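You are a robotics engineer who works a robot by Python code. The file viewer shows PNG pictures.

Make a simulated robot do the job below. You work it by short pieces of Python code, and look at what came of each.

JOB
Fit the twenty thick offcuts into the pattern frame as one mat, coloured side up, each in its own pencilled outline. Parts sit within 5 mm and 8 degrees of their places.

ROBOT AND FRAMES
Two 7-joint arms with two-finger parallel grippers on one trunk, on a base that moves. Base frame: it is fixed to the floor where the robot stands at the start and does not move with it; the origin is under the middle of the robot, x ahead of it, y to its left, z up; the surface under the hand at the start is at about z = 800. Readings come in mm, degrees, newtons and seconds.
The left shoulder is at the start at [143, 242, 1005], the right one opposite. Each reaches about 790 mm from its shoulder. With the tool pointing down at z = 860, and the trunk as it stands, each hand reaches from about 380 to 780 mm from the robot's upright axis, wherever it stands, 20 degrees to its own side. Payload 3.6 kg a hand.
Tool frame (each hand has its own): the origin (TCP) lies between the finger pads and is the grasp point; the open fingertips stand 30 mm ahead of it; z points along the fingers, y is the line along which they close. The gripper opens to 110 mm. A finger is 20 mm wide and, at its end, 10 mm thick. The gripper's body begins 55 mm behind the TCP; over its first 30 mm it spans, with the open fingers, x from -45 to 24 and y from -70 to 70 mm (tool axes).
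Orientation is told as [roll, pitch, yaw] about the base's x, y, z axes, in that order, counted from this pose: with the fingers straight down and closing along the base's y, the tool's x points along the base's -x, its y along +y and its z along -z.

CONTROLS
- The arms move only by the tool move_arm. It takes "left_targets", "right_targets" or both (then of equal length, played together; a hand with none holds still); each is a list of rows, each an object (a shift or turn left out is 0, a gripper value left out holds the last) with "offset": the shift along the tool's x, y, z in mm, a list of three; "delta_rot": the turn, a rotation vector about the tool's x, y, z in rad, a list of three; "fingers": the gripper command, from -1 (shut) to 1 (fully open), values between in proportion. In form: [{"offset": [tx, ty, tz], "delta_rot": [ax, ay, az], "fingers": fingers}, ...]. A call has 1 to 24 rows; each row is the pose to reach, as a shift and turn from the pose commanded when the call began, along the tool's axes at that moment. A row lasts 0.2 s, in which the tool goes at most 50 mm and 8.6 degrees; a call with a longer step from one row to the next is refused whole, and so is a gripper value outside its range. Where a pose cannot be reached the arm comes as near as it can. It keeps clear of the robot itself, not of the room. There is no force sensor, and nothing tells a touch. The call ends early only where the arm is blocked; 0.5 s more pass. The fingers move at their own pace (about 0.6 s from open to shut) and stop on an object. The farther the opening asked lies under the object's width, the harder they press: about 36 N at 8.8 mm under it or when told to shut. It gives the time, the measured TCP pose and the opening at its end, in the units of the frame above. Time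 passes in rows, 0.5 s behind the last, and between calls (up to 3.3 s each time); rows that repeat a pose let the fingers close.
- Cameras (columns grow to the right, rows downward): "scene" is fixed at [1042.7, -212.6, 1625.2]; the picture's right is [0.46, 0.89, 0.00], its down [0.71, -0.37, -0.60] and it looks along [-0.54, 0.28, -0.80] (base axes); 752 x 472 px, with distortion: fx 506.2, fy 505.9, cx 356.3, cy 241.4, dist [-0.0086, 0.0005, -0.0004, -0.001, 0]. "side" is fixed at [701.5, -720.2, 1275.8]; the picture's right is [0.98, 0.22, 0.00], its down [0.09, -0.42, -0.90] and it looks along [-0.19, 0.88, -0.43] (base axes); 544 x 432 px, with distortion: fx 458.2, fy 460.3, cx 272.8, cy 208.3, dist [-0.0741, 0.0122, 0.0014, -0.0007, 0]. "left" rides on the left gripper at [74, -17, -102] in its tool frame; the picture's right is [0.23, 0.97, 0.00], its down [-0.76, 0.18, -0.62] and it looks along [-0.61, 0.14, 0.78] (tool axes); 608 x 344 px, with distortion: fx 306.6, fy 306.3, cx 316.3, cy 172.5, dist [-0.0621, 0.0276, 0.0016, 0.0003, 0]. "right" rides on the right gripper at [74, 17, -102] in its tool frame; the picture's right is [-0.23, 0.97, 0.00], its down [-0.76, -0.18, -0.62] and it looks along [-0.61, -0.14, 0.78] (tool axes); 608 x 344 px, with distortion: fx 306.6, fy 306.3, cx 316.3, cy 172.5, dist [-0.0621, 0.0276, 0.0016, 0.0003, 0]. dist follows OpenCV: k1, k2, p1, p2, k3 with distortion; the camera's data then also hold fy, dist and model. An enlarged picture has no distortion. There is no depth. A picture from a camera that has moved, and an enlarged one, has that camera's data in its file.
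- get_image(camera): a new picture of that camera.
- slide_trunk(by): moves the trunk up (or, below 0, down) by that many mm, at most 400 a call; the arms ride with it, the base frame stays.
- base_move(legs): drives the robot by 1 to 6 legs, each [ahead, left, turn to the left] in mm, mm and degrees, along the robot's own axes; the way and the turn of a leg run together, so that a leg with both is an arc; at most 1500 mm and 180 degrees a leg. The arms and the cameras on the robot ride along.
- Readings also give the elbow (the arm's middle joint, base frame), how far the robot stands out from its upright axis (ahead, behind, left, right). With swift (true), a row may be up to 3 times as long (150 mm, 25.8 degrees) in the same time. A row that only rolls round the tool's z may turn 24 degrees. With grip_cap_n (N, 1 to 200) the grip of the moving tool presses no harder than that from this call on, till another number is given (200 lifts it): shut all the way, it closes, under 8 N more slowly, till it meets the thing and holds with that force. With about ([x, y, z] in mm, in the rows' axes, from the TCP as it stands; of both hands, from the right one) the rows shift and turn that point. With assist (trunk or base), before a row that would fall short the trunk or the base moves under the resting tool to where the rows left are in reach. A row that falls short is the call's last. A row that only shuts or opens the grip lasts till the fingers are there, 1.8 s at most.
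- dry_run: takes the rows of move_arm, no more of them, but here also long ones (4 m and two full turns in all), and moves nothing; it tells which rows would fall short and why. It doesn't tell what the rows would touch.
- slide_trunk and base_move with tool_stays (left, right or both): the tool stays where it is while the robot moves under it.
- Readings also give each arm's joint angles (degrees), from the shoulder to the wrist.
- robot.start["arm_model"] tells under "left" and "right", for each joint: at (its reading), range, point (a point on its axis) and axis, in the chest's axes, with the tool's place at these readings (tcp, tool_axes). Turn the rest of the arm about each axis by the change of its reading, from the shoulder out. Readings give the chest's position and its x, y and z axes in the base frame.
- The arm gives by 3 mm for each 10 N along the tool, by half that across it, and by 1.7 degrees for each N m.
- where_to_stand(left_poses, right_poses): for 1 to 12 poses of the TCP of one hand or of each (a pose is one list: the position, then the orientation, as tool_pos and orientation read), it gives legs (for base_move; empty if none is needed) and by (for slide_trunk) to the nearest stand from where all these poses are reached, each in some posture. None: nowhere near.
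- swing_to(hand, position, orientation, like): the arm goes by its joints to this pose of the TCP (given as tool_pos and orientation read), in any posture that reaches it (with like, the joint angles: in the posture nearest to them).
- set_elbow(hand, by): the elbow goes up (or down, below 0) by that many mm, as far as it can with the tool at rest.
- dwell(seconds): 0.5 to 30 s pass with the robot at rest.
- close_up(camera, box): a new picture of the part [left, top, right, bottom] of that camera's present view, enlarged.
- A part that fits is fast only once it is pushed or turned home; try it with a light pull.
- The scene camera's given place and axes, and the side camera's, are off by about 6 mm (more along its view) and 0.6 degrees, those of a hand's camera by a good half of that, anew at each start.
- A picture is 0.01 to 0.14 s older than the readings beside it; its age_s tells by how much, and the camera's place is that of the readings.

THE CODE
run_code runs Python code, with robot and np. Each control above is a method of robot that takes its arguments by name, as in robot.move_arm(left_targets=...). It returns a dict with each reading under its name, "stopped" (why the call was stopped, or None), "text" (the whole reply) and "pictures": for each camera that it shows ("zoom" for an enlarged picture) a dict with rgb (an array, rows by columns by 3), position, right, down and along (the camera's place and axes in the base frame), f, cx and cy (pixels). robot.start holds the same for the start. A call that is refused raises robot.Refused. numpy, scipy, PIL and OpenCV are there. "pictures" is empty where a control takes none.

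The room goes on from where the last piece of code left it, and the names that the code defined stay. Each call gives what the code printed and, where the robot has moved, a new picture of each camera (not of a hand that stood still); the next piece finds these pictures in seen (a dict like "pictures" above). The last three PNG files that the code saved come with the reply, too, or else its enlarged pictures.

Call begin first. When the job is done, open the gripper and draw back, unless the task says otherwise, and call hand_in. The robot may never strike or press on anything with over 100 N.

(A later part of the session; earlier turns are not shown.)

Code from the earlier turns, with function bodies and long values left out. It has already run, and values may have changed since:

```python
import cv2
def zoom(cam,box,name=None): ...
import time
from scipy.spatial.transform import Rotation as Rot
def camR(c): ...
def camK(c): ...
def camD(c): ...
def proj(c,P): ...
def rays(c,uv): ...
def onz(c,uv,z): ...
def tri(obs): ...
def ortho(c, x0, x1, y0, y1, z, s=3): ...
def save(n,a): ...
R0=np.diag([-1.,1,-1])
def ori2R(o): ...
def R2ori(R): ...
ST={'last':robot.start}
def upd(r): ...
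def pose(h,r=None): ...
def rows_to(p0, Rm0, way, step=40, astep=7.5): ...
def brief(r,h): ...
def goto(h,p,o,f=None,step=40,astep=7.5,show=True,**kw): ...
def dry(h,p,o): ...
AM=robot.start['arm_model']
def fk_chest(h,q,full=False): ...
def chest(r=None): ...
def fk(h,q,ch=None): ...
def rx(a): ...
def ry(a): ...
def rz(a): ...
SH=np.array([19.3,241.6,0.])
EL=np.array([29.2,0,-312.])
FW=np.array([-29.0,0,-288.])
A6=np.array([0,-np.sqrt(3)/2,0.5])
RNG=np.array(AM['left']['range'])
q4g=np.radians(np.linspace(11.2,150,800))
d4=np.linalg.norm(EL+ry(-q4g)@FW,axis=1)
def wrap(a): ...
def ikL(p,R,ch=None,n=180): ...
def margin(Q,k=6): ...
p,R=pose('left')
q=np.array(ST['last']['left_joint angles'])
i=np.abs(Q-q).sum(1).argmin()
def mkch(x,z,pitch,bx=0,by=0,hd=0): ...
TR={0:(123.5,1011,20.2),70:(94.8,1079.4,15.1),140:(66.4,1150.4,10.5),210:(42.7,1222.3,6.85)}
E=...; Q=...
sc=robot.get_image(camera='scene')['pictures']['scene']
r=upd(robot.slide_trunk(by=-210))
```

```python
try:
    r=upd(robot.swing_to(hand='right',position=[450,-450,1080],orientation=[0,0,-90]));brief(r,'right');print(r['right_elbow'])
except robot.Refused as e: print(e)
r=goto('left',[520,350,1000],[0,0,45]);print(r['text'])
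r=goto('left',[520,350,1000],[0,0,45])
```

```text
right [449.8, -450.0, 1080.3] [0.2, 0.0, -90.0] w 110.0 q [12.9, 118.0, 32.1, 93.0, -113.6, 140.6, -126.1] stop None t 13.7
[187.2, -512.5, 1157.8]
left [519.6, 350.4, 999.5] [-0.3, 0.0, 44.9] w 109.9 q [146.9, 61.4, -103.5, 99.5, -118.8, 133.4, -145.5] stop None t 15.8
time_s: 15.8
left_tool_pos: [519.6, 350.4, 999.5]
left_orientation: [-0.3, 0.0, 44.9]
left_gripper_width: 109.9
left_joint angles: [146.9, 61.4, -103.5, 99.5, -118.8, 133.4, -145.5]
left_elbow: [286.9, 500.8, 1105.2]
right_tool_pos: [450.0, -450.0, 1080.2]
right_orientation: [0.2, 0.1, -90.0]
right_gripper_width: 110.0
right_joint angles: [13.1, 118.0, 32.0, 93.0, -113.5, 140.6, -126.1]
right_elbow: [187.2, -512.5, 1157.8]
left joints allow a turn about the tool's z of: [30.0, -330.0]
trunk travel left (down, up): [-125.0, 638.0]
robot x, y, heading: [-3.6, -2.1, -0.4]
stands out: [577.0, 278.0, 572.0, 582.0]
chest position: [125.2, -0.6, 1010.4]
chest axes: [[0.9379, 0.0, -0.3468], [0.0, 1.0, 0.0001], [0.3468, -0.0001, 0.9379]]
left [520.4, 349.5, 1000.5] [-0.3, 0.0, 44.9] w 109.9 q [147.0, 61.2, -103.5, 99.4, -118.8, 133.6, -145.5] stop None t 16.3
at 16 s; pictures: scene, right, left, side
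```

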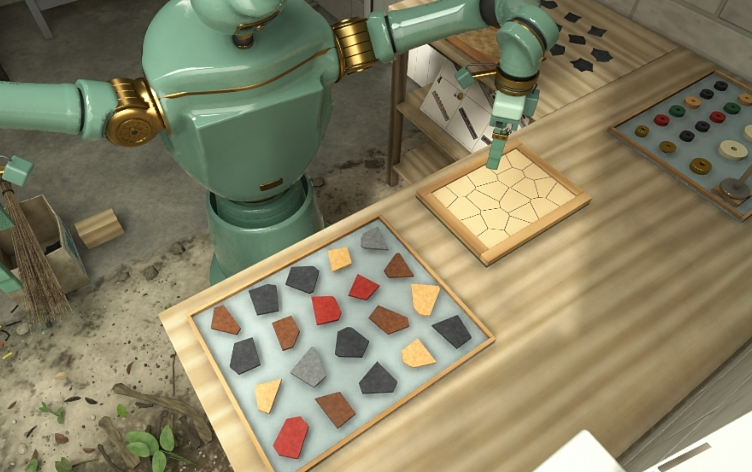

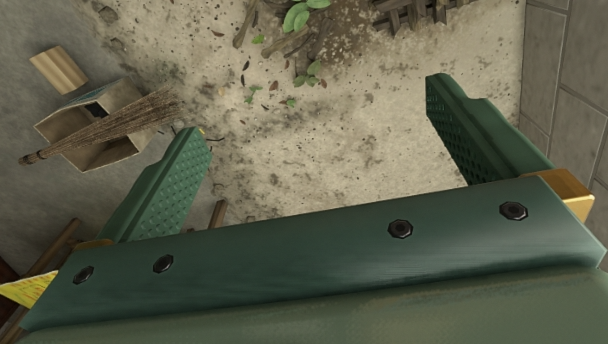

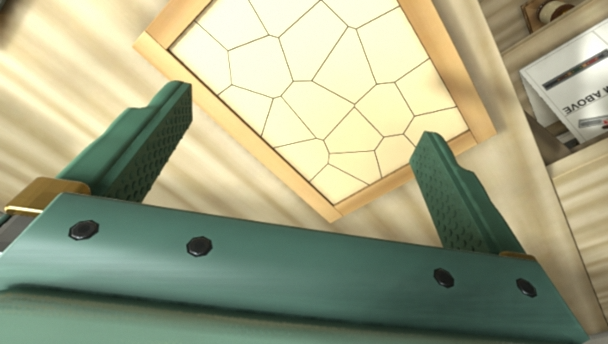

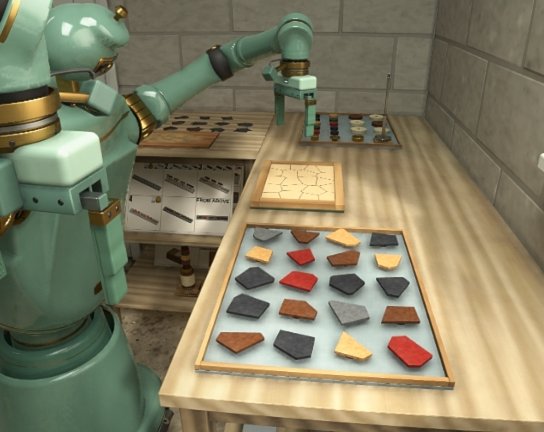

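```python
import pickle
MT0=np.array([74.4,-17,-102.])
c0=robot.start['pictures']['left'];p0,Rt0=pose('left',robot.start)
MR0=camR(c0)@Rt0   # rows: camera axes in tool frame
print(MR0.round(4))
BASECAM={k:v for k,v in c0.items() if k!='rgb'}
MOUNT={'t':MT0.copy(),'R':MR0.copy()}
def camat(p,R,pic=None,mount=None):
    m=mount or MOUNT;c=dict(pic if pic is not None else BASECAM)
    A=m['R']@R.T;c['position']=p+R@m['t'];c['right'],c['down'],c['along']=A
    return c
def snap(boxes,tag=''):
    r=ST['last'];p,R=pose('left')
    v={'p':p,'R':R,'w':r['left_gripper_width'],'q':r['left_joint angles'],'ch':chest(),'tag':tag,'pics':[zoom('left',[float(x) for x in b]) for b in boxes]}
    return v
def viewpose(C,yaw,dist,pix=(305,100),tilt=(0,0)):
    R=rz(np.radians(yaw))@ori2R([tilt[0],tilt[1],0]);c=camat(np.zeros(3),R)
    d=rays(c,[pix])[0];return np.array(C)-d*dist-c['position'],R
FC=[530,410,812];CAL=[]
TILES=[[130,0,330,114],[290,0,490,114],[130,100,330,214],[290,100,490,214]]
for yaw,dist,tilt in [(45,300,(0,0)),(90,330,(0,0)),(135,280,(0,0)),(180,300,(0,0)),(225,260,(0,0)),(270,300,(0,0)),(315,240,(0,0)),(350,300,(0,0))]:
    p,R=viewpose(FC,yaw,dist,tilt=tilt)
    print(yaw,p.round(),end=' ')
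    r=goto('left',p,R)
    if 'out of reach' in r['text']: print(r['text']);break
    CAL.append(snap(TILES))
    v=CAL[-1];print('   cam in tool',(v['R'].T@(v['pics'][0]['position']-v['p'])).round(2),np.degrees(Rot.from_matrix(camR(v['pics'][0])@v['R']@MR0.T).as_rotvec()).round(2))
v=CAL[3];save('a.png',np.vstack([np.hstack([q['rgb'] for q in v['pics'][:2]]),np.hstack([q['rgb'] for q in v['pics'][2:]])]))
```

```text
[[ 0.2283  0.9736  0.0012]
 [-0.7609  0.1792 -0.6236]
 [-0.6074  0.1415  0.7817]]
45 [494. 372. 981.] left [493.8, 371.4, 981.3] [0.1, 0.2, 44.9] w 109.9 q [148.1, 68.2, -105.0, 105.8, -120.6, 134.1, -146.5] stop None t 17.0
   cam in tool [  75.14  -16.64 -101.77] [-0.12 -0.02 -0.12]
90 [ 533.  345. 1008.] left [533.9, 344.8, 1007.5] [0.5, -0.2, 90.4] w 109.9 q [143.2, 58.3, -98.8, 95.2, -123.3, 138.2, -103.8] stop None t 18.8
   cam in tool [  73.16  -15.2  -101.39] [ 0.02  0.08 -0.19]
135 [561. 379. 963.] left [561.3, 379.6, 964.7] [0.0, 0.2, 134.8] w 109.9 q [132.4, 60.7, -93.2, 90.7, -128.4, 133.9, -63.6] stop None t 20.5
   cam in tool [  73.06  -15.03 -100.75] [-0.05  0.07 -0.08]
180 [582. 411. 981.] left [581.3, 412.3, 980.0] [0.1, -0.1, 179.9] w 109.9 q [132.0, 58.0, -91.3, 79.5, -135.5, 140.1, -31.4] stop None t 22.2
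   cam in tool [  73.39  -16.55 -102.46] [ 0.02  0.02 -0.08]
225 [556. 434. 945.] left [555.8, 434.8, 945.2] [0.0, 0.2, -134.7] w 109.9 q [122.0, 65.7, -81.7, 87.9, -140.0, 140.3, 14.3] stop None t 24.0
   cam in tool [  72.43  -17.02 -101.45] [-0.04 -0.09 -0.1 ]
270 [529. 462. 981.] left [530.7, 462.8, 982.4] [0.3, 0.2, -90.2] w 109.9 q [134.1, 69.4, -92.0, 87.5, -139.0, 143.7, 52.3] stop None t 25.9
   cam in tool [  72.99  -18.92 -102.15] [ 0.12  0.05 -0.21]
315 [513. 431. 927.] left [510.6, 428.6, 927.0] [0.0, 0.1, -45.0] w 109.9 q [115.8, 73.6, -77.9, 100.7, -136.6, 137.0, 111.3] stop None t 27.7
   cam in tool [  75.2   -17.04 -100.37] [ 0.1   0.07 -0.15]
350 [478. 418. 981.] left [478.1, 418.9, 980.0] [-0.3, 0.0, -10.0] w 109.9 q [126.1, 74.9, -80.4, 104.3, -140.1, 149.7, 140.6] stop None t 29.2
   cam in tool [  74.39  -16.89 -100.71] [-0.03  0.01 -0.09]
at 29 s; pictures: scene, left, side, a.png
```

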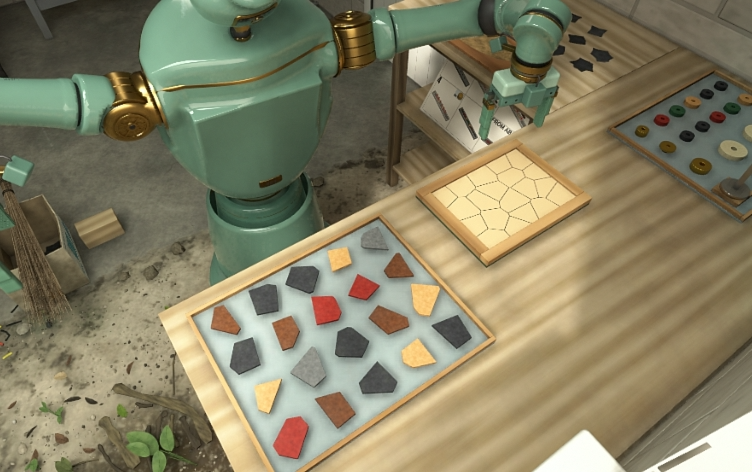

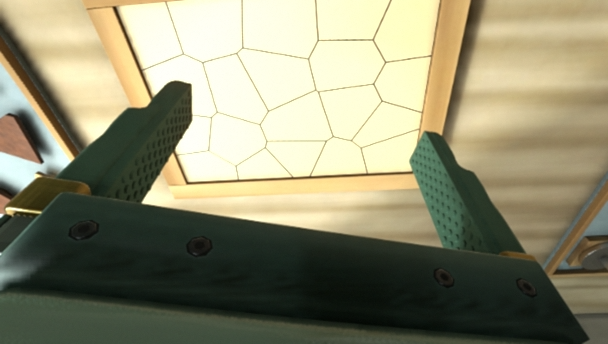

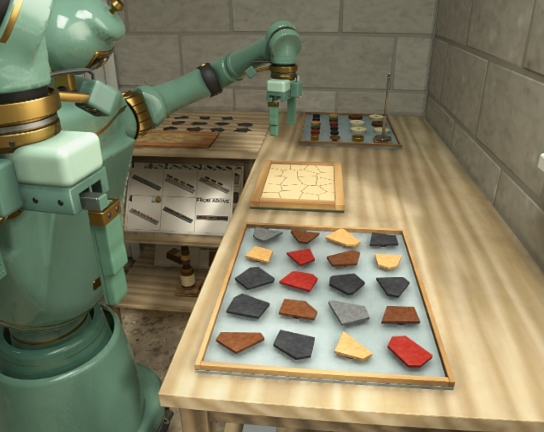

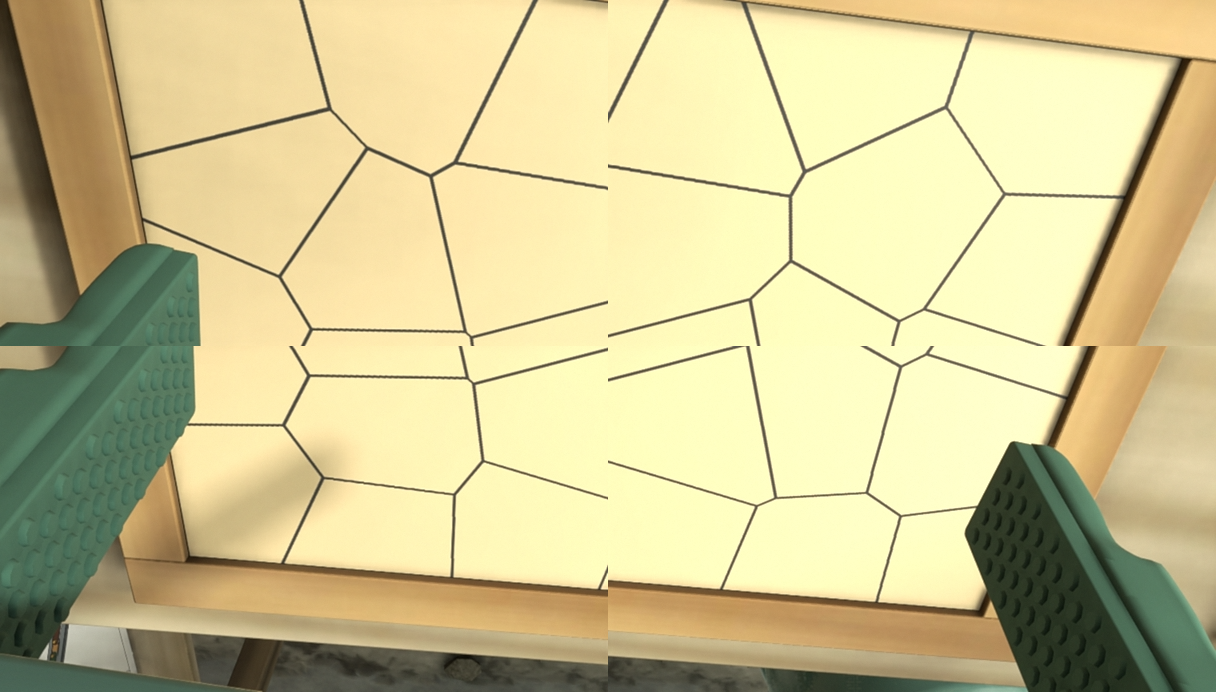

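```python
CMD={'p':pose('left')[0].copy(),'R':pose('left')[1].copy()}
def mv(p,R=None,f=None,step=40,astep=7.5,show=False,hold=0,**kw):
    R=CMD['R'] if R is None else (ori2R(R) if np.size(R)==3 else R)
    p=np.array(p,float)
    while True:
        rows=rows_to(CMD['p'],CMD['R'],[(p,R,f)]+[(p,R,f)]*hold,step,astep)
        rr=rows[:24]
        r=upd(robot.move_arm(left_targets=rr,**kw))
        CMD['p']=CMD['p']+CMD['R']@np.array(rr[-1]['offset']);CMD['R']=CMD['R']@Rot.from_rotvec(rr[-1]['delta_rot']).as_matrix()
        bad=r['stopped'] or 'out of reach' in r['text']
        if bad:
            print(r['text']);CMD['p'],CMD['R']=pose('left');raise RuntimeError('move short')
        if len(rows)<=24: break
    if show: brief(r,'left')
    return r
def yawof(R): return R2ori(R)[2]
def snap(boxes,tag=''):
    r=ST['last'];p,R=pose('left')
    return {'p':p,'R':R,'cp':CMD['p'].copy(),'cR':CMD['R'].copy(),'w':r['left_gripper_width'],'q':r['left_joint angles'],'ch':chest(),'tag':tag,'pics':[zoom('left',[float(x) for x in b]) for b in boxes]}
for yaw,dist,tilt in [(300,220,(0,0)),(270,300,(0,20)),(240,280,(-15,0)),(200,210,(0,0)),(180,270,(0,-15)),(150,300,(15,15)),(110,210,(0,0)),(90,300,(0,20)),(60,300,(15,-10)),(45,220,(0,0))]:
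    p,R=viewpose(FC,yaw,dist,tilt=tilt)
    Q,E=ikL(p,R)
    if len(Q)==0 or margin(Q[Q[:,5]>0]).max()<12: print('skip',yaw);continue
    t=robot.dry_run(left_targets=rows_to(CMD['p'],CMD['R'],[(p,R,None)]))['text']
    if 'every row' not in t: print('skip',yaw,t);continue
    r=mv(p,R)
    CAL.append(snap(TILES));v=CAL[-1]
    print(yaw,p.round(),(v['p']-p).round(1),np.degrees(Rot.from_matrix(v['R']@R.T).as_rotvec()).round(2),'cam',(R.T@(v['pics'][0]['position']-p)).round(2),np.degrees(Rot.from_matrix(camR(v['pics'][0])@R@MR0.T).as_rotvec()).round(2))
def mosaic(pics,x0,x1,y0,y1,z,s):
    out=None
    for c in pics:
        o=ortho(c,x0,x1,y0,y1,z,s);m=dict(c);m['rgb']=np.full(c['rgb'].shape[:2],255,np.uint8);mk=ortho(m,x0,x1,y0,y1,z,s)>=250
        if out is None: out=np.zeros_like(o)
        out[mk]=o[mk]
    return out
save('a.png',mosaic(CAL[1]['pics'],390,670,230,580,812,3))
save('b.png',mosaic(CAL[5]['pics'],390,670,230,580,812,3))
```

```text
300 [524. 428. 909.] [0.8 0.8 1.1] [ 0.16  0.32 -0.1 ] cam [  74.3   -16.89 -102.59] [-0.45  0.1  -0.17]
270 [529. 401. 989.] [-0.4  1.   0.5] [-0.1  0.  -0.1] cam [  74.56  -17.57 -102.5 ] [ 0.01 -0.02 -0.16]
240 [586. 429. 958.] [ 0.1 -1.1  1.5] [0.05 0.09 0.1 ] cam [  74.2   -18.55 -102.76] [-0.1  -0.01 -0.03]
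200 [545. 411. 900.] [-0.2  0.5  0.8] [ 0.38 -0.18  0.  ] cam [  73.65  -16.82 -102.03] [-0.39  0.18  0.02]
180 [605. 409. 939.] [0.4 0.  0.8] [0.1  0.   0.07] cam [  73.08  -17.   -102.1 ] [ 0.    0.11 -0.01]
150 [560. 445. 983.] [ 0.7 -0.4  0.6] [ 0.17 -0.1   0.05] cam [  73.86  -15.68 -101.24] [0.13 0.2  0.01]
110 [531. 395. 900.] [ 0.8 -0.3  0.2] [ 0.   0.  -0.1] cam [  74.73  -16.   -101.63] [ 0.03  0.06 -0.25]
90 [531. 419. 989.] [-0.  -0.3  0.6] [ 0.3  -0.19 -0.13] cam [  73.89  -15.47 -101.26] [ 0.26  0.31 -0.1 ]
60 [529. 318. 964.] [0.6 0.4 0.2] [ 0.17 -0.1  -0.3 ] cam [  74.99  -15.86 -100.83] [ 0.18  0.14 -0.21]
45 [514. 399. 909.] [-0.3  0.5  0.7] [-0.   -0.42 -0.2 ] cam [  75.22  -16.22 -101.29] [0.19 0.3  0.02]
at 46 s; pictures: scene, left, side, a.png, b.png
```

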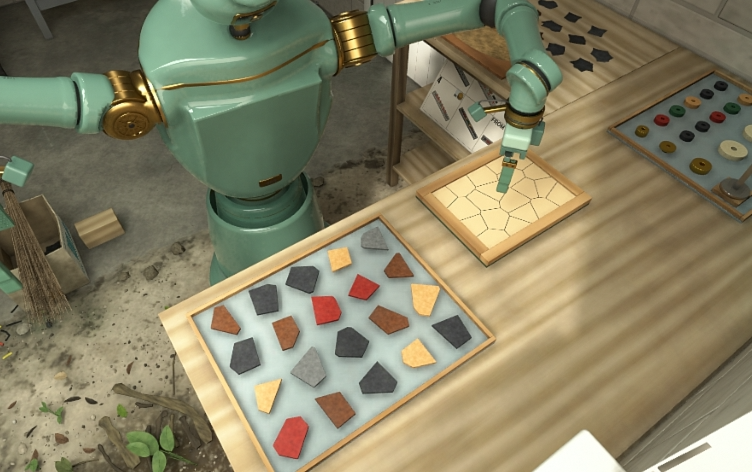

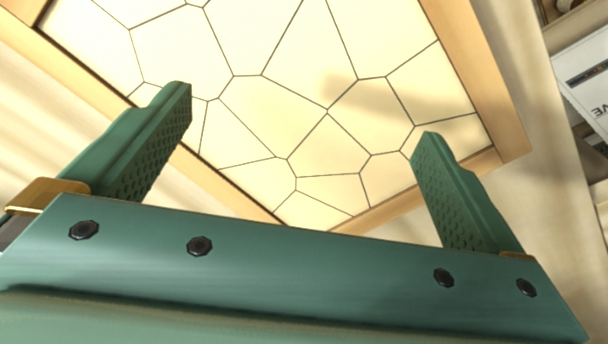

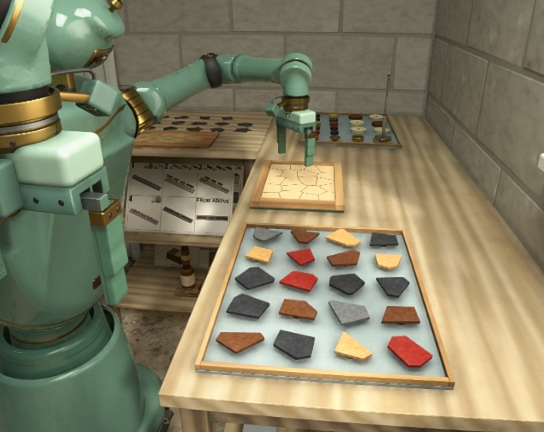

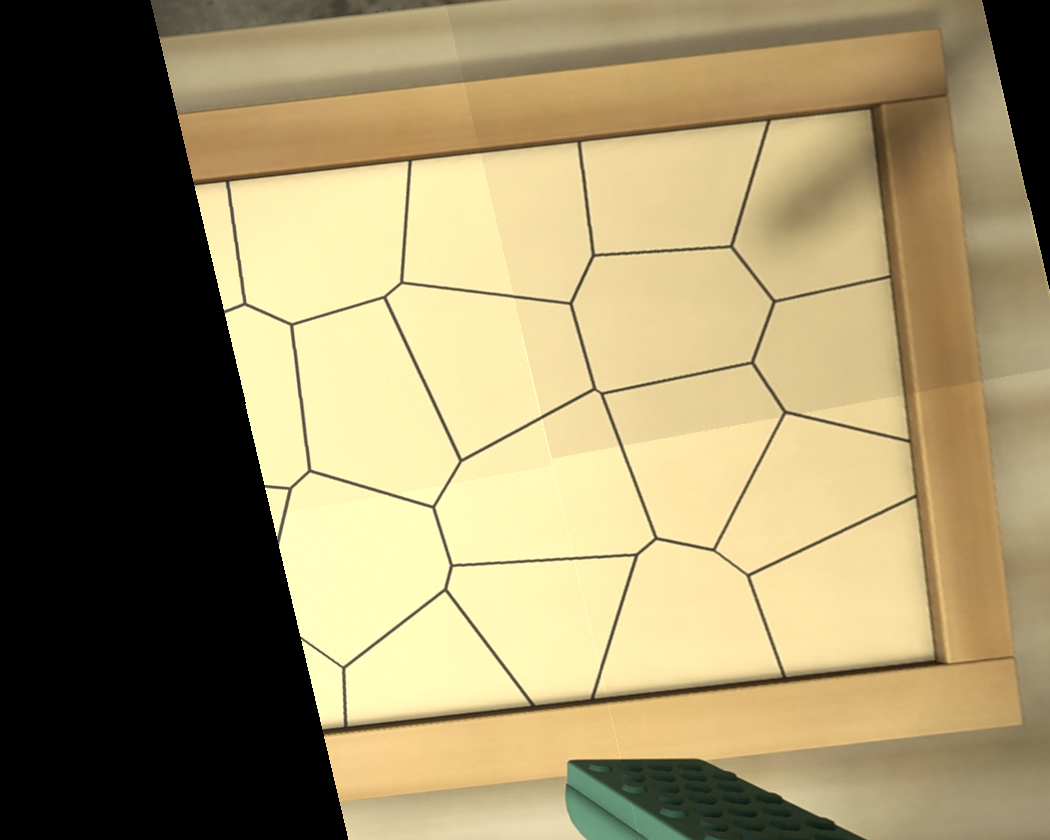

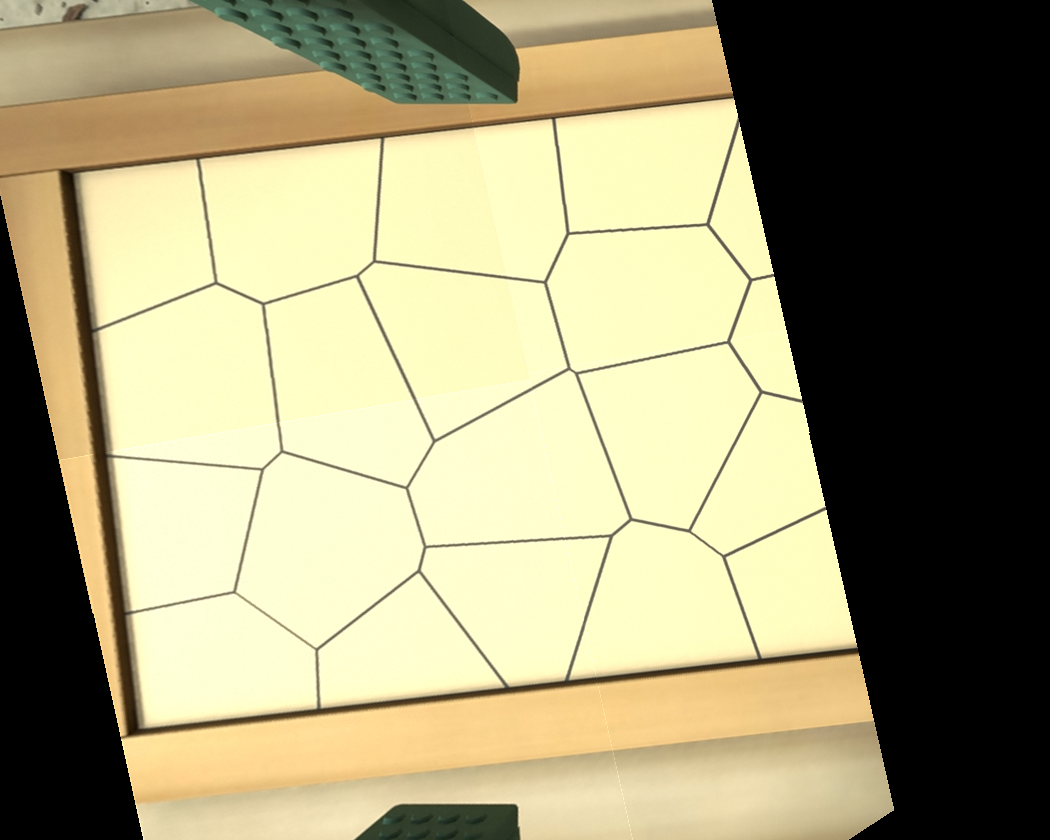

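```python
from scipy.optimize import least_squares
from scipy import ndimage as ndi
VP=np.array([(216,284),(264,303),(358,276),(375,262),(546,282),(568,234),(708,224),(751,280),(728,342),(761,392),(570,369),(577,373),(434,440),(407,487),(282,452),(263,469),(235,592),(317,648),(419,571),(425,547),(612,536),(631,519),(690,530),(724,556),
(199,160),(383,139),(554,119),(744,99),(866,256),(887,421),(893,477),(760,658),(567,680),(508,686),(319,708),(125,613),(107,456),(93,330),(75,174),(847,88),(912,642),(138,728)],float)
V=np.c_[390+VP[:,1]/3,230+VP[:,0]/3]+[3.3,4.2]
EDG=[tuple(map(int,s.split('-'))) for s in "0-24 0-37 0-1 1-2 2-3 3-25 3-4 4-5 5-26 5-6 6-27 6-7 7-28 7-8 8-9 9-29 8-11 10-11 4-10 10-12 2-12 12-13 13-14 1-14 14-15 15-36 15-16 16-35 16-17 17-34 17-18 18-33 18-19 13-19 19-20 20-32 20-21 11-21 21-22 9-22 22-23 23-30 23-31".split()]
CELL=[[38,24,0,37],[24,25,3,2,1,0],[25,26,5,4,3],[26,27,6,5],[27,39,28,7,6],[37,0,1,14,15,36],[1,2,12,13,14],[2,3,4,10,12],[4,5,6,7,8,11,10],[7,28,29,9,8],[36,15,16,35],[15,14,13,19,18,17,16],[12,10,11,21,20,19,13],[11,8,9,22,21],[9,29,30,23,22],[35,16,17,34,41],[17,18,33,34],[18,19,20,32,33],[20,21,22,23,31,32],[23,30,40,31]]
ZF=812.
def p3(xy,z): xy=np.asarray(xy,float);return np.concatenate([xy,np.full(xy.shape[:-1]+(1,),z)],-1)
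def setcam(pic,pos,A):
    c=dict(pic);c['position']=pos;c['right'],c['down'],c['along']=A;return c
def samp(img,uv):
    return ndi.map_coordinates(img,[uv[...,1],uv[...,0]],order=1,cval=np.nan)
def findlines(c,V,z,rad=2.0,ds=1.5,edges=None,minb=130):
    g=c['rgb'][...,0].astype(np.float32)*0.5+c['rgb'][...,1]*0.5;out=[]
    off=np.arange(-rad-1.2,rad+1.21,0.1)
    for k,(i,j) in enumerate(EDG):
        if edges is not None and k not in edges: continue
        a,b=V[i],V[j];L=np.linalg.norm(b-a);t=(b-a)/L;n=np.array([-t[1],t[0]])
        s=np.arange(2.5,L-(5 if j>=24 else 2.5),ds)
        if len(s)==0: continue
        P=a+s[:,None,None]*t+off[None,:,None]*n
        I=sum(samp(g,proj(c,p3(P+e*t,z))) for e in (-.5,0,.5))/3
        for si,row in zip(s,I):
            if np.isnan(row).any(): continue
            m=12+np.argmin(row[12:-12]);l,r_=row[m-12:m-8].mean(),row[m+9:m+13].mean();bg=min(l,r_)
            if bg<minb or abs(l-r_)>0.12*bg or row[m]>0.8*bg: continue
            w=np.clip(np.linspace(l,r_,19)-row[m-9:m+10]-0.05*bg,0,None)
            o=(w*off[m-9:m+10]).sum()/w.sum()
            out.append((k,*proj(c,p3(a+si*t+o*n,z))))
    return np.array(out).reshape(-1,3)
def ncoords(pic,uv): return np.c_[(uv[:,0]-pic['cx'])/pic['f'],(uv[:,1]-pic['cy'])/pic['f'],np.ones(len(uv))]
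EI=np.array(EDG)
def lineres(pos,A,k,N,V,z):
    d=N@A;P=pos[:2]+d[:,:2]*((z-pos[2])/d[:,2])[:,None]
    a=V[EI[k,0]];t=V[EI[k,1]]-a;t=t/np.linalg.norm(t,axis=1)[:,None]
    return (P[:,0]-a[:,0])*-t[:,1]+(P[:,1]-a[:,1])*t[:,0]
def pert(pos,A,x): return pos+x[:3],A@Rot.from_rotvec(np.radians(x[3:6])).as_matrix().T
def coarse(pics,pos,A,V,z,rad=9):
    s=2;x0,y0=400,240
    o=mosaic([setcam(q,pos,A) for q in pics],x0,660,y0,570,z,s)[...,:2].mean(2).astype(np.float32)
    bh=cv2.morphologyEx(o,cv2.MORPH_BLACKHAT,np.ones((5,5),np.uint8));bh=cv2.GaussianBlur(np.clip(bh,0,80),(0,0),1.2)
    T=np.zeros(o.shape,np.float32)
    for i,j in EDG: cv2.line(T,tuple(np.round((V[i]-[x0,y0])[::-1]*s).astype(int).tolist()),tuple(np.round((V[j]-[x0,y0])[::-1]*s).astype(int).tolist()),1,1)
    r=rad*s;M=cv2.matchTemplate(bh,T[r:-r,r:-r],cv2.TM_CCORR);i,j=np.unravel_index(M.argmax(),M.shape)
    return pos-np.array([i-r,j-r,0])/s
def collect(pics,pos,A,V,z,rad,**kw):
    ks=[];Ns=[]
    for q in pics:
        o=findlines(setcam(q,pos,A),V,z,rad,**kw);ks.append(o[:,0].astype(int));Ns.append(ncoords(q,o[:,1:]))
    return np.concatenate(ks),np.vstack(Ns)
for v in CAL:
    c=v['pics'][0];pos,A=np.array(c['position']),camR(c)
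    pos=coarse(v['pics'],pos,A,V,ZF)
    for rad in (3,1.5):
        k,N=collect(v['pics'],pos,A,V,ZF,rad)
        s=least_squares(lambda x:lineres(*pert(pos,A,x),k,N,V,ZF),np.zeros(6),loss='soft_l1',f_scale=0.3);pos,A=pert(pos,A,s.x)
    v.update(pos=pos,A=A,k=k,N=N)
    print(len(k),np.median(np.abs(s.fun)).round(2),(v['R'].T@(pos-v['p'])).round(1))
```

```text
1031 0.08 [  80.2  -14.3 -101.7]
1032 0.09 [  78.5  -12.6 -103.8]
1004 0.08 [  75.4  -14.4 -101.4]
1086 0.09 [  77.8  -16.4 -102.8]
968 0.08 [  77.1  -15.3 -100.5]
1050 0.09 [  77.5  -15.5 -101.8]
888 0.08 [  77.8  -15.2 -101. ]
1080 0.09 [  77.4  -16.4 -103. ]
793 0.08 [  76.4  -15.7 -100.1]
1028 0.09 [  74.3  -14.  -104.3]
1014 0.08 [  79.3  -14.3 -100.2]
772 0.09 [ 76.1 -15.1 -99. ]
1050 0.09 [  79.4  -15.8 -101.1]
1033 0.08 [  74.7  -17.9 -102.9]
738 0.08 [ 76.  -13.3 -99.6]
914 0.08 [  73.7  -11.9 -102.7]
1044 0.07 [  80.2  -16.5 -101.7]
784 0.08 [ 77.8 -15.7 -98.9]
at 46 s; pictures: none, as the robot has not moved
```

```python
def bundle():
    global V,ZF
    n=len(CAL);V0=V.copy()
    def unpack(x):
        VV=V0.copy();VV[:38]+=x[:76].reshape(-1,2)
        return VV,ZF+x[76],MOUNT['t']+x[77:80],MOUNT['R']@Rot.from_rotvec(np.radians(x[80:83])).as_matrix().T,x[83:].reshape(n,6)
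    def f(x):
        VV,z,mt,mR,X=unpack(x);out=[x[48:76]*0.05]
        for v,xx in zip(CAL,X):
            pos,A=pert(v['pos'],v['A'],xx)
            r=lineres(pos,A,v['k'][::2],v['N'][::2],VV,z)/0.15;out.append(r/(1+r*r/4)**0.25)
            Rt=A.T@mR;pt=pos-Rt@mt
            out.append((pt-v['p'])/0.6);out.append(np.degrees(Rot.from_matrix(Rt@v['R'].T).as_rotvec())/0.17)
        return np.concatenate(out)
    s=least_squares(f,np.zeros(83+6*n),max_nfev=15)
    V,ZF,mt,mR,X=unpack(s.x);MOUNT['t']=mt;MOUNT['R']=mR
    for v,xx in zip(CAL,X): v['pos'],v['A']=pert(v['pos'],v['A'],xx)
    C=np.linalg.inv(s.jac.T@s.jac);print('sd',np.sqrt(np.diag(C))[76:83].round(2))
t0=time.time();bundle()
for v in CAL: v['k'],v['N']=collect(v['pics'],v['pos'],v['A'],V,ZF,0.8)
bundle();print(time.time()-t0)
print(ZF,MOUNT['t'],np.degrees(Rot.from_matrix(MOUNT['R'].T@MR0).as_rotvec()))
def toolfrom(pos,A): Rt=A.T@MOUNT['R'];return pos-Rt@MOUNT['t'],Rt
def rv(Ra,Rb): return np.degrees(Rot.from_matrix(Ra@Rb.T).as_rotvec())
np.set_printoptions(suppress=True,linewidth=200)
for v in CAL:
    pt,Rt=toolfrom(v['pos'],v['A']);c=v['pics'][0];Rc=camR(c).T@MR0;pc=c['position']-Rc@[74,-17,-102]
    print(np.median(np.abs(lineres(v['pos'],v['A'],v['k'],v['N'],V,ZF))).round(3),'read',(pt-v['p']).round(1),rv(Rt,v['R']).round(2),'camread',(pt-pc).round(1),rv(Rt,Rc).round(2),*(['cmd',(pt-v['cp']).round(2),rv(Rt,v['cR']).round(2)] if 'cp' in v else []))
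```

```text
sd [0.81 0.48 0.37 1.25 0.04 0.04 0.18]
sd [0.81 0.48 0.37 1.25 0.04 0.04 0.18]
24.563652276992798
820.7175312874283 [  72.89059821  -14.11252831 -100.24161009] [-0.44322764  0.00977552  0.39951417]
0.018 read [-0.7 -0.1  0.1] [-0.02  0.05 -0.02] camread [0.5 0.6 0.5] [ 0.03 -0.09  0.06]
0.017 read [-0.5  0.2  0.2] [ 0.03 -0.03  0.01] camread [ 1.2 -0.7  0.7] [ 0.03 -0.09  0.21]
0.018 read [-0.6  0.2 -1.1] [-0.01 -0.04 -0.03] camread [1.3 0.9 0.2] [ 0.01 -0.    0.08]
0.02 read [0.6 0.  0.7] [ 0.04 -0.01 -0.03] camread [1.2 0.5 0.3] [ 0.08 -0.02  0.04]
0.016 read [ 0.2 -0.7  0.4] [-0.04 -0.01  0.02] camread [1.1 0.5 1. ] [-0.    0.13  0.04]
0.015 read [-0.7 -0.7 -0.5] [-0.14  0.09 -0.02] camread [ 1.2  0.5 -0.8] [-0.05  0.2   0.17]
0.014 read [-0.2  0.9  0.3] [ 0.   -0.    0.01] camread [0.6 0.3 1.8] [0.02 0.11 0.17]
0.019 read [1.  0.1 0.3] [ 0.02 -0.04 -0.02] camread [ 1.4 -0.   1.6] [-0.03 -0.07  0.05]
0.011 read [-0.3 -0.3  0.2] [ 0.05 -0.01  0.05] camread [ 1.3 -0.2  1.3] [-0.13  0.02  0.15] cmd [0.53 0.51 1.26] [ 0.21  0.31 -0.05]
0.015 read [ 0.2 -0.3  0.8] [ 0.12 -0.05  0.04] camread [0.4 0.4 0.6] [0.   0.01 0.08] cmd [-0.17  0.71  1.31] [ 0.02 -0.05 -0.06]
0.016 read [-0.2  1.5 -0.5] [ 0.02 -0.05 -0.13] camread [ 0.9 -0.6 -0. ] [-0.01  0.09  0.01] cmd [-0.1   0.37  0.98] [ 0.07  0.04 -0.03]
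0.017 read [ 0.1 -0.2  0.5] [ 0.01 -0.   -0.03] camread [-0.2 -0.1  1.8] [0.05 0.06 0.07] cmd [-0.1   0.31  1.32] [ 0.39 -0.18 -0.03]
0.021 read [ 0.2 -0.3  0. ] [ 0.    0.1  -0.03] camread [ 1.6 -0.6  0.5] [0.05 0.08 0.14] cmd [ 0.65 -0.33  0.82] [0.1  0.1  0.05]
0.018 read [-0.  -0.2  0.1] [0.09 0.05 0.01] camread [1.5 0.1 1.1] [ 0.04 -0.08  0.18] cmd [ 0.64 -0.61  0.72] [ 0.25 -0.05  0.06]
0.013 read [-0.   0.1  0.3] [ 0.09 -0.02  0.07] camread [1.4 0.8 0.9] [ 0.12 -0.12  0.2 ] cmd [ 0.79 -0.15  0.56] [ 0.09 -0.02 -0.03]
0.014 read [ 0.4  0.4 -1. ] [-0.01 -0.06  0.02] camread [ 1.4 -0.4  0.3] [-0.01 -0.05  0.11] cmd [ 0.38  0.1  -0.35] [ 0.29 -0.25 -0.11]
0.018 read [-0.1  0.2 -0.8] [0.   0.08 0.05] camread [1.8 0.4 0.2] [ 0.03 -0.07  0.01] cmd [ 0.58  0.6  -0.57] [ 0.18 -0.02 -0.25]
0.014 read [ 0.6 -0.8  0. ] [-0.01  0.14  0.05] camread [0.9 0.1 1.2] [-0.04  0.03  0.03] cmd [ 0.28 -0.26  0.7 ] [-0.01 -0.28 -0.15]
at 46 s; pictures: none, as the robot has not moved
```

```python
def vc(v): return [setcam(q,v['pos'],v['A']) for q in v['pics']]
print(V[24:38].round(1))
for i,v in enumerate(CAL): print(i,v['pos'].round())
save('a.png',np.hstack([CAL[3]['pics'][1]['rgb'],CAL[3]['pics'][3]['rgb']]))
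ims=[]
for cn,vi in [(38,(3,5,2,4)),(41,(3,5,0,7))]:
    ims.append(np.hstack([mosaic(vc(CAL[i]),V[cn,0]-25,V[cn,0]+25,V[cn,1]-25,V[cn,1]+25,ZF,6)[:300,:300] for i in vi]))
save('b.png',np.vstack(ims))
```

```text
[[446.  304.8]
 [439.8 364.7]
 [433.  418.5]
 [426.2 481.9]
 [480.8 523.3]
 [535.9 529.3]
 [550.6 531.1]
 [613.5 485.1]
 [619.4 421.5]
 [621.3 404.5]
 [629.2 342.9]
 [596.5 275.7]
 [544.4 269.9]
 [506.9 266.6]]
0 [ 452.  310. 1082.]
1 [ 549.  272. 1107.]
2 [ 622.  338. 1064.]
3 [ 655.  426. 1081.]
4 [ 597.  496. 1046.]
5 [ 516.  535. 1082.]
6 [ 449.  471. 1028.]
7 [ 405.  418. 1081.]
8 [ 476.  484. 1011.]
9 [ 514.  436. 1109.]
10 [ 633.  486. 1060.]
11 [ 608.  449. 1002.]
12 [ 702.  423. 1018.]
13 [ 620.  455. 1093.]
14 [ 570.  331. 1001.]
15 [ 545.  384. 1108.]
16 [ 519.  223. 1042.]
17 [ 472.  338. 1010.]
at 46 s; pictures: a.png, b.png
```

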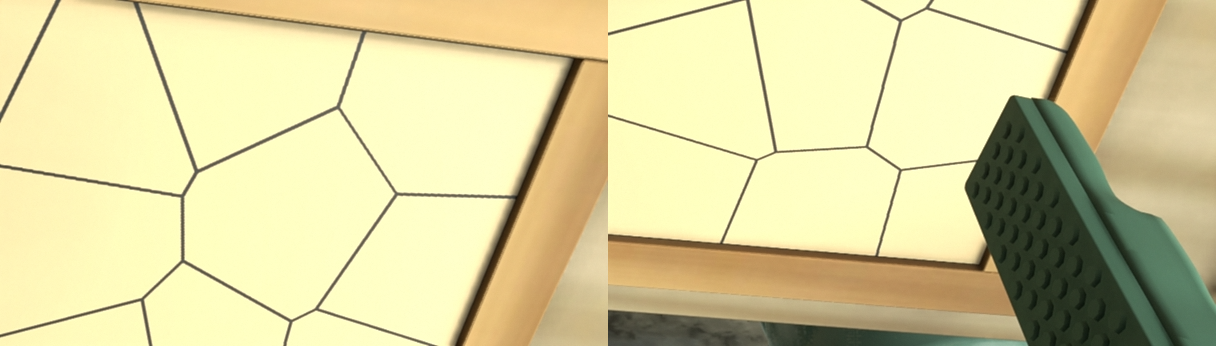

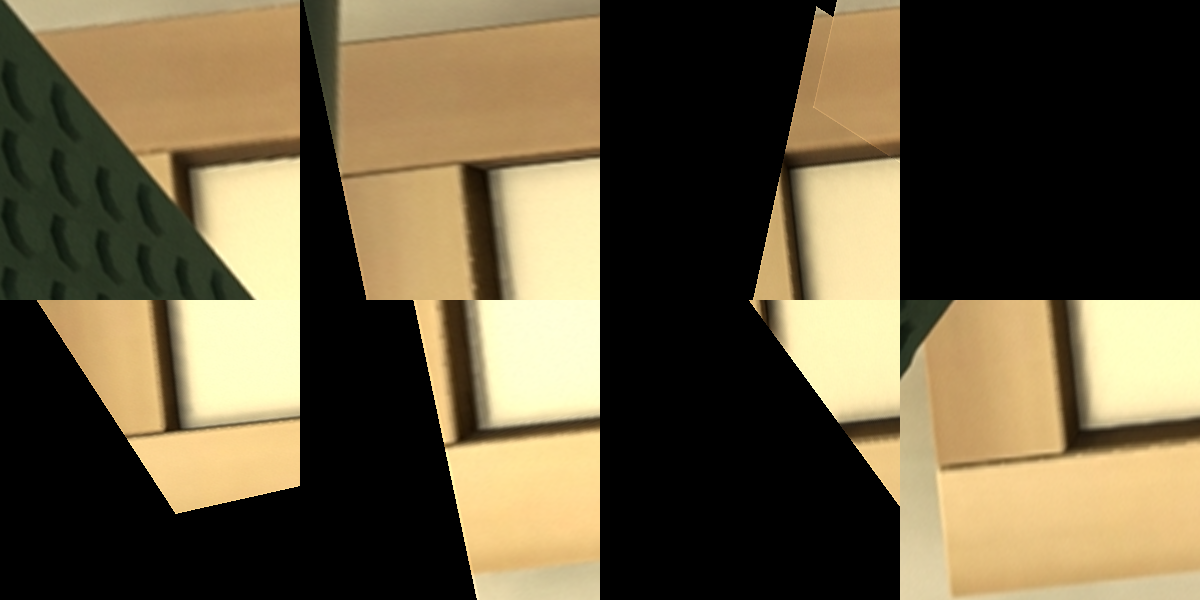

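```python
th=np.radians(6.35);EX=np.array([np.cos(th),np.sin(th)]);EY=np.array([-np.sin(th),np.cos(th)])
C0=V[38:42].mean(0)
print(np.c_[(V-C0)@EX,(V-C0)@EY][24:].round(1))
def prof(c,side,s,off,z):
    n,t,h=[(-EX,EY,92),(EX,EY,92),(-EY,EX,128),(EY,EX,128)][side]
    P=C0+n*(h+off[None,:,None])+t*(s+np.arange(-4,4.1,1))[:,None,None]
    return samp(c['rgb'][...,1].astype(np.float32),proj(c,p3(P,z))).mean(0),n,h,t
off=np.arange(-8,10,0.1);rows=[]
for side in range(4):
    for s in (-80,-45,20,60,80) if side>1 else (-115,-70,-20,40,110):
        res=[]
        for v in CAL:
            for c in vc(v):
                I,n,h,t=prof(c,side,s,off,ZF)
                if np.isnan(I).any() or I[:20].min()<170: continue
                slope=((C0+n*h-v['pos'][:2])@n)/(v['pos'][2]-ZF)
                g=np.gradient(ndi.gaussian_filter1d(I,1.5));i=g.argmin()
                j=i+g[i:i+70].argmax() if i+70<len(g) else -1
                res.append((slope,h+off[i],h+off[j]))
        res=np.array(res)
        if len(res)==0: continue
        g=res[:,0]>0.25
        print(side,s,'wall foot',res[g,1].round(1),'h',((res[g,2]-res[g,1])/res[g,0]).round(1),'hidden',res[res[:,0]<-0.05][:,:2].round(2).tolist())
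```

```text
[[ -93.1  -83.9]
 [ -92.7  -23.8]
 [ -93.5   30.5]
 [ -93.2   94.3]
 [ -34.4  129.4]
 [  21.   129.3]
 [  35.8  129.4]
 [  93.2   76.7]
 [  92.1   12.8]
 [  92.1   -4.3]
 [  93.2  -66.4]
 [  53.2 -129.6]
 [   0.8 -129.5]
 [ -36.9 -128.7]
 [ -92.9 -129.9]
 [ -93.   129.1]
 [  93.   130.2]
 [  92.9 -129.4]]
0 -115 wall foot [89.  89.1 89.  89.1 88.9] h [3.8 4.  5.  3.7 4.2] hidden []
0 -70 wall foot [88.9 88.9 89.  88.9 88.8 88.9 89.  88.9 88.9] h [4.7 4.  3.9 4.7 5.7 3.9 3.7 4.  4.9] hidden []
0 -20 wall foot [88.8 88.8 88.8 88.9 88.8 88.8 88.8 88.7 88.8 88.9 88.9 88.8 88.7 88.8 88.8] h [5.  4.  4.  3.9 4.  5.  5.1 5.7 3.9 3.7 3.7 4.2 4.  4.9 5.3] hidden []
0 40 wall foot [88.7 88.7 88.7 88.6 88.7 88.6 88.7 88.7 88.8 88.7 88.7 88.7 88.6 88.7] h [5.  4.1 4.  4.  4.7 5.7 3.9 3.7 3.7 4.2 4.2 3.9 5.1 5.6] hidden []
0 110 wall foot [88.5 88.6 88.5 88.6 88.5 88.5] h [5.3 4.1 3.9 3.8 5.1 5.6] hidden []
1 -115 wall foot [90.  90.1] h [6.4 4.9] hidden [[-0.14, 89.9]]
1 -70 wall foot [90.1 90.2 90.1 90.1] h [6.1 4.9 5.9 5.5] hidden []
1 -20 wall foot [90.2 90.2 90.2 90.2 90.2 90.2 90.2 90.2 90.1 90.1] h [4.8 6.  5.8 4.8 4.6 4.9 5.6 6.3 5.3 4.9] hidden [[-0.09, 90.1]]
1 40 wall foot [90.3 90.3 90.3 90.3 90.4 90.2 90.3 90.2 90.3 90.3 90.3] h [4.7 6.  5.8 4.7 4.4 1.1 5.6 6.4 6.3 5.1 4.6] hidden [[-0.09, 90.2]]
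1 110 wall foot [90.5 90.4 90.4 90.5 90.4 90.5] h [4.5 6.  4.5 4.4 6.3 4.9] hidden []
2 -80 wall foot [122.1 123.9] h [7.5 4.5] hidden []
2 -45 wall foot [123.9 123.9 123.8] h [4.5 4.4 5. ] hidden []
2 20 wall foot [123.9 124.  123.9 123.9] h [4.6 4.2 4.3 4.4] hidden []
2 60 wall foot [123.9 122.1] h [4.6 7.4] hidden []
2 80 wall foot [122.1] h [7.6] hidden []
3 -80 wall foot [125.2 125.2 125.2] h [1.6 1.1 3.5] hidden []
3 -45 wall foot [125.1 125.2 125.2 125.1 125.1 125.1 125.1] h [4.  3.9 3.8 1.6 1.9 2.3 3.7] hidden []
3 20 wall foot [125.  125.  124.9 125.  125.  125.  125.  125. ] h [4.2 3.9 1.  1.4 1.6 1.  2.  3.8] hidden []
3 60 wall foot [124.9 124.9 124.9 124.7 124.9 124.9 125. ] h [ 4.3  4.   1.4 14.3  0.7  3.9  3.9] hidden []
3 80 wall foot [124.9 124.9] h [4.  3.9] hidden []
at 46 s; pictures: none, as the robot has not moved
```

```python
def fw(w): return float(np.clip(w/55-1,-1,1))
def setw(w,**kw):
    return upd(robot.move_arm(left_targets=[{'fingers':fw(w)}],**kw))
def toolcam(pic=None): return camat(np.zeros(3),np.eye(3),pic)
mv([520,410,915],[0,0,90])
FG=[]
for w in (110,80,50,20,0):
    r=setw(w);w_=r['left_gripper_width']
    bx=[]
    for sg in (-1,1):
        u=proj(toolcam(),[0,sg*(w/2+2),28]);bx.append([u[0]-51,u[1]-29,u[0]+51,u[1]+29])
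    FG.append(snap(bx));print(w,w_,np.round(bx))
save('a.png',np.vstack([np.hstack([q['rgb'] for q in v['pics']]) for v in FG[:3]]))
save('b.png',np.vstack([np.hstack([q['rgb'] for q in v['pics']]) for v in FG[3:]]))
```

```text
110 109.9 [[137.  74. 239. 132.]
 [368. 119. 470. 177.]]
80 80.0 [[170.  80. 272. 138.]
 [341. 113. 443. 171.]]
50 49.9 [[202.  86. 304. 144.]
 [312. 108. 414. 166.]]
20 19.8 [[234.  92. 336. 150.]
 [283. 102. 385. 160.]]
0 0.0 [[255.  96. 357. 154.]
 [263.  98. 365. 156.]]
at 51 s; pictures: scene, left, side, a.png, b.png
```

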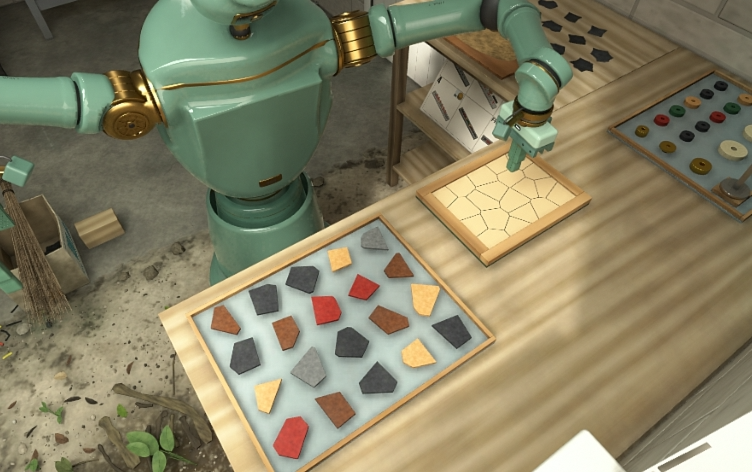

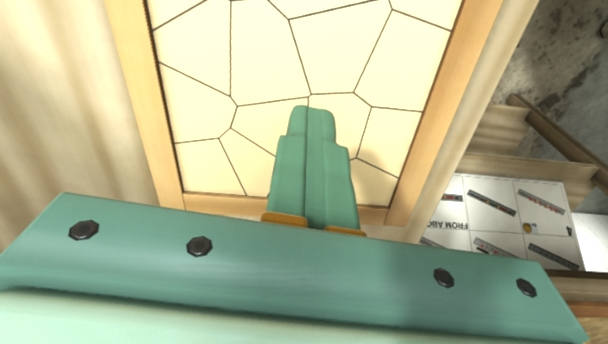

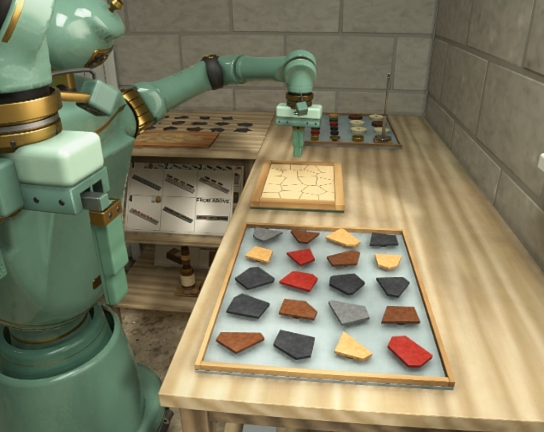

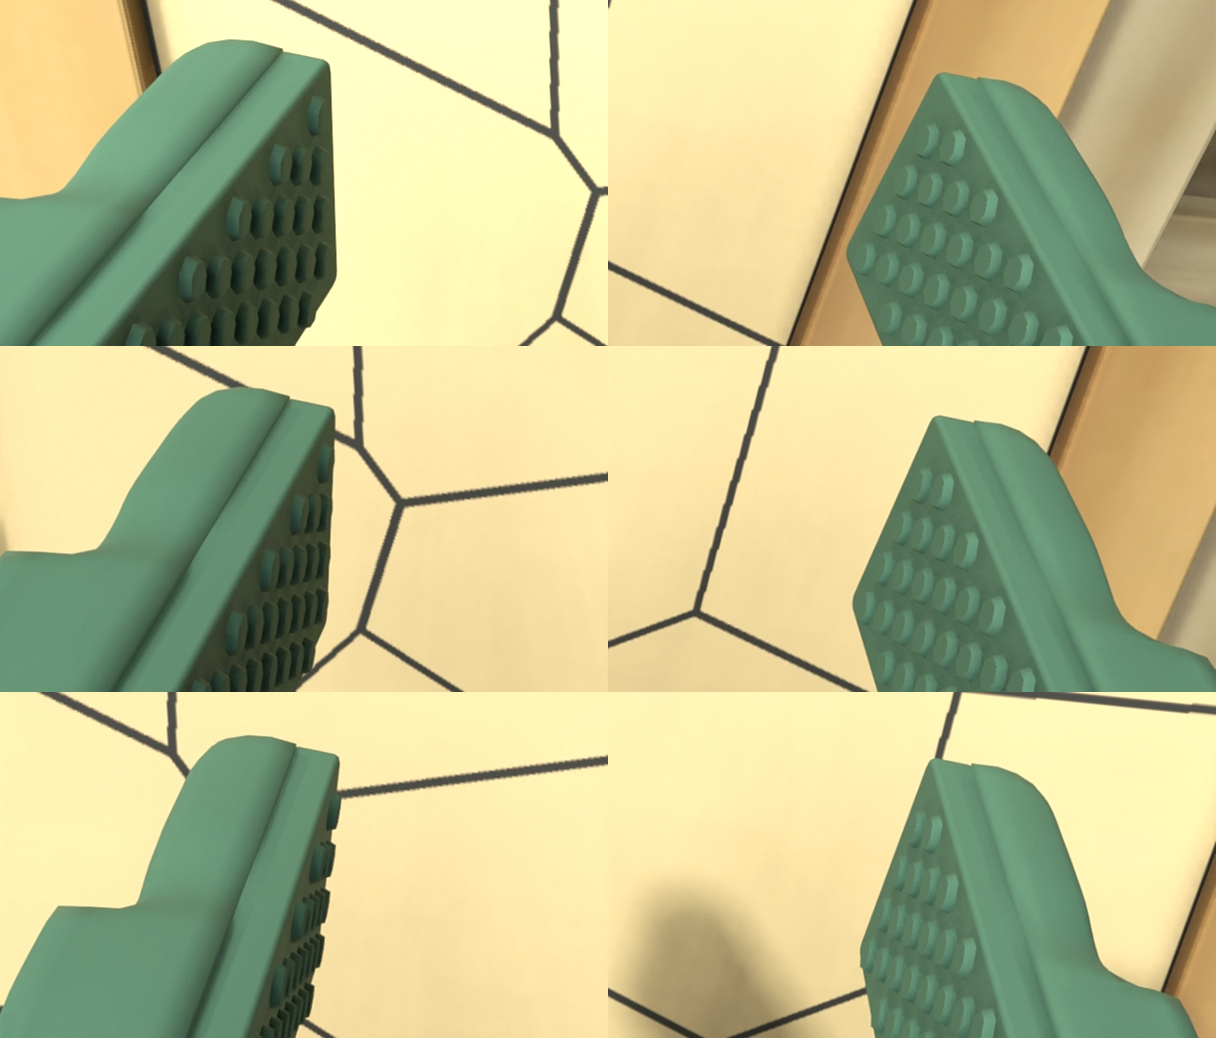

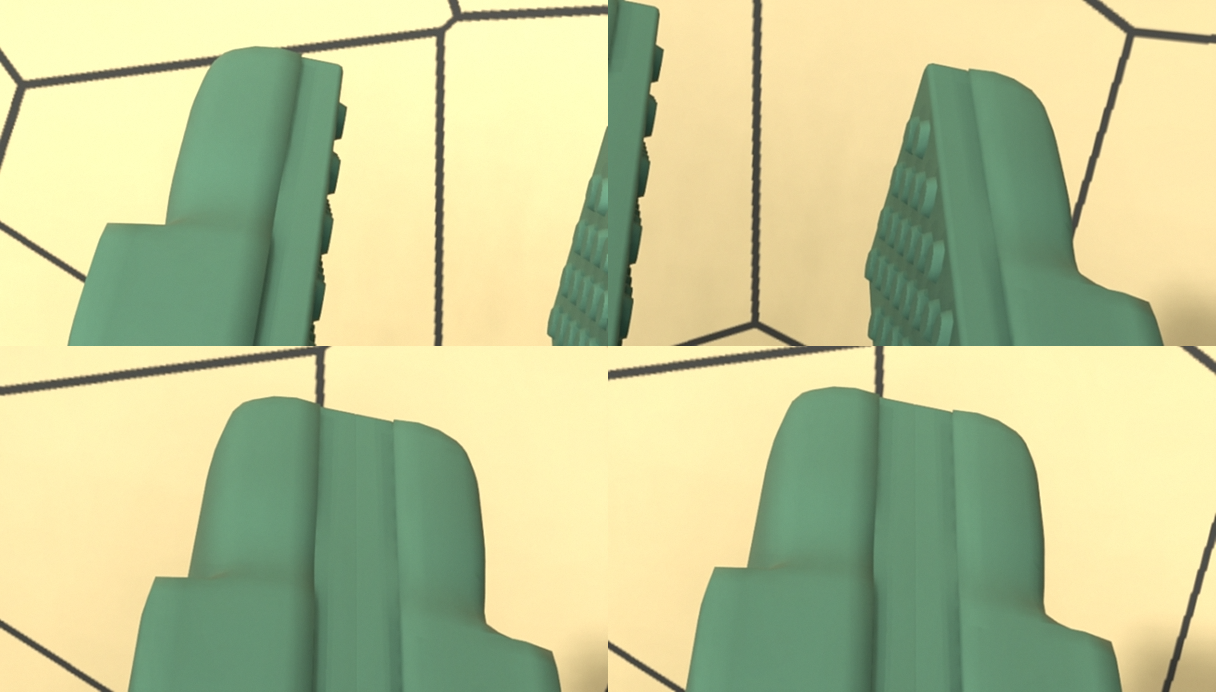

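```python
def ftri(side,pts):
    sg=(-1,1)[side];obs=[]
    for v,uv in zip(FG,pts):
        c=toolcam(v['pics'][side]);c['position']=c['position']-np.array([0,sg*v['w']/2,0]);obs.append((c,uv))
    P,e=tri(obs);return P.round(2),np.round(e,2)
print('L sharp',ftri(0,[(283,49),(290,50),(297,50),(303,53),(322,58)]))
print('R sharp',ftri(1,[(369,77),(366,75),(363,72),(361,69),(345,64)]))
print('L pad near',ftri(0,[(329,61),(334,63),(339,64),(343,67)]))
print('R pad near',ftri(1,[(332,72),(328,69),(324,66),(321,63)]))
print('R pad far',ftri(1,[(239,251),(245,257),(252,259)]))
def onplane(c,uv,ax,val):
    d=rays(c,uv);p=np.array(c['position']);return p+d*((val-p[ax])/d[:,ax])[:,None]
print(onplane(toolcam(FG[0]['pics'][0]),[(329,61),(337,275)],1,-55),onplane(toolcam(FG[0]['pics'][1]),[(332,72),(239,251)],1,55))
print(onplane(toolcam(FG[0]['pics'][0]),[(329,61),(337,275)],2,30),onplane(toolcam(FG[0]['pics'][1]),[(332,72),(239,251)],2,30))
p,R=pose('left');print(p,CMD['p'])
for cam,n in (('side','a.png'),('scene','b.png')):
    u=proj(robot.start['pictures'][cam],p-[0,0,20]);zoom(cam,[u[0]-45,u[1]-35,u[0]+45,u[1]+35],n)
```

```text
L sharp (array([10.74, -3.4 , 27.14]), array([0.25, 0.06, 0.31, 0.56, 0.59]))
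R sharp (array([10.38,  3.47, 27.66]), array([0.2 , 0.04, 0.2 , 0.52, 0.51]))
L pad near (array([ 9.03, -0.7 , 29.88]), array([0.05, 0.04, 0.03, 0.05]))
R pad near (array([ 9.09,  1.2 , 29.89]), array([0.03, 0.03, 0.05, 0.04]))
R pad far (array([-9.91,  0.93, 29.29]), array([0.15, 0.09, 0.06]))
[[ 10.10315267 -55.          27.79466834]
 [ -8.73024381 -55.          28.12017366]] [[10.17964648 55.         27.70464092]
 [-8.75236468 55.         27.758928  ]]
[[  9.02168464 -55.70425693  30.        ]
 [ -9.9255607  -55.59878684  30.        ]] [[  9.05461037  56.23988056  30.        ]
 [-10.18179428  56.21004298  30.        ]]
[520.6 410.9 914.7] [520. 410. 915.]
at 51 s; pictures: a.png, b.png
```

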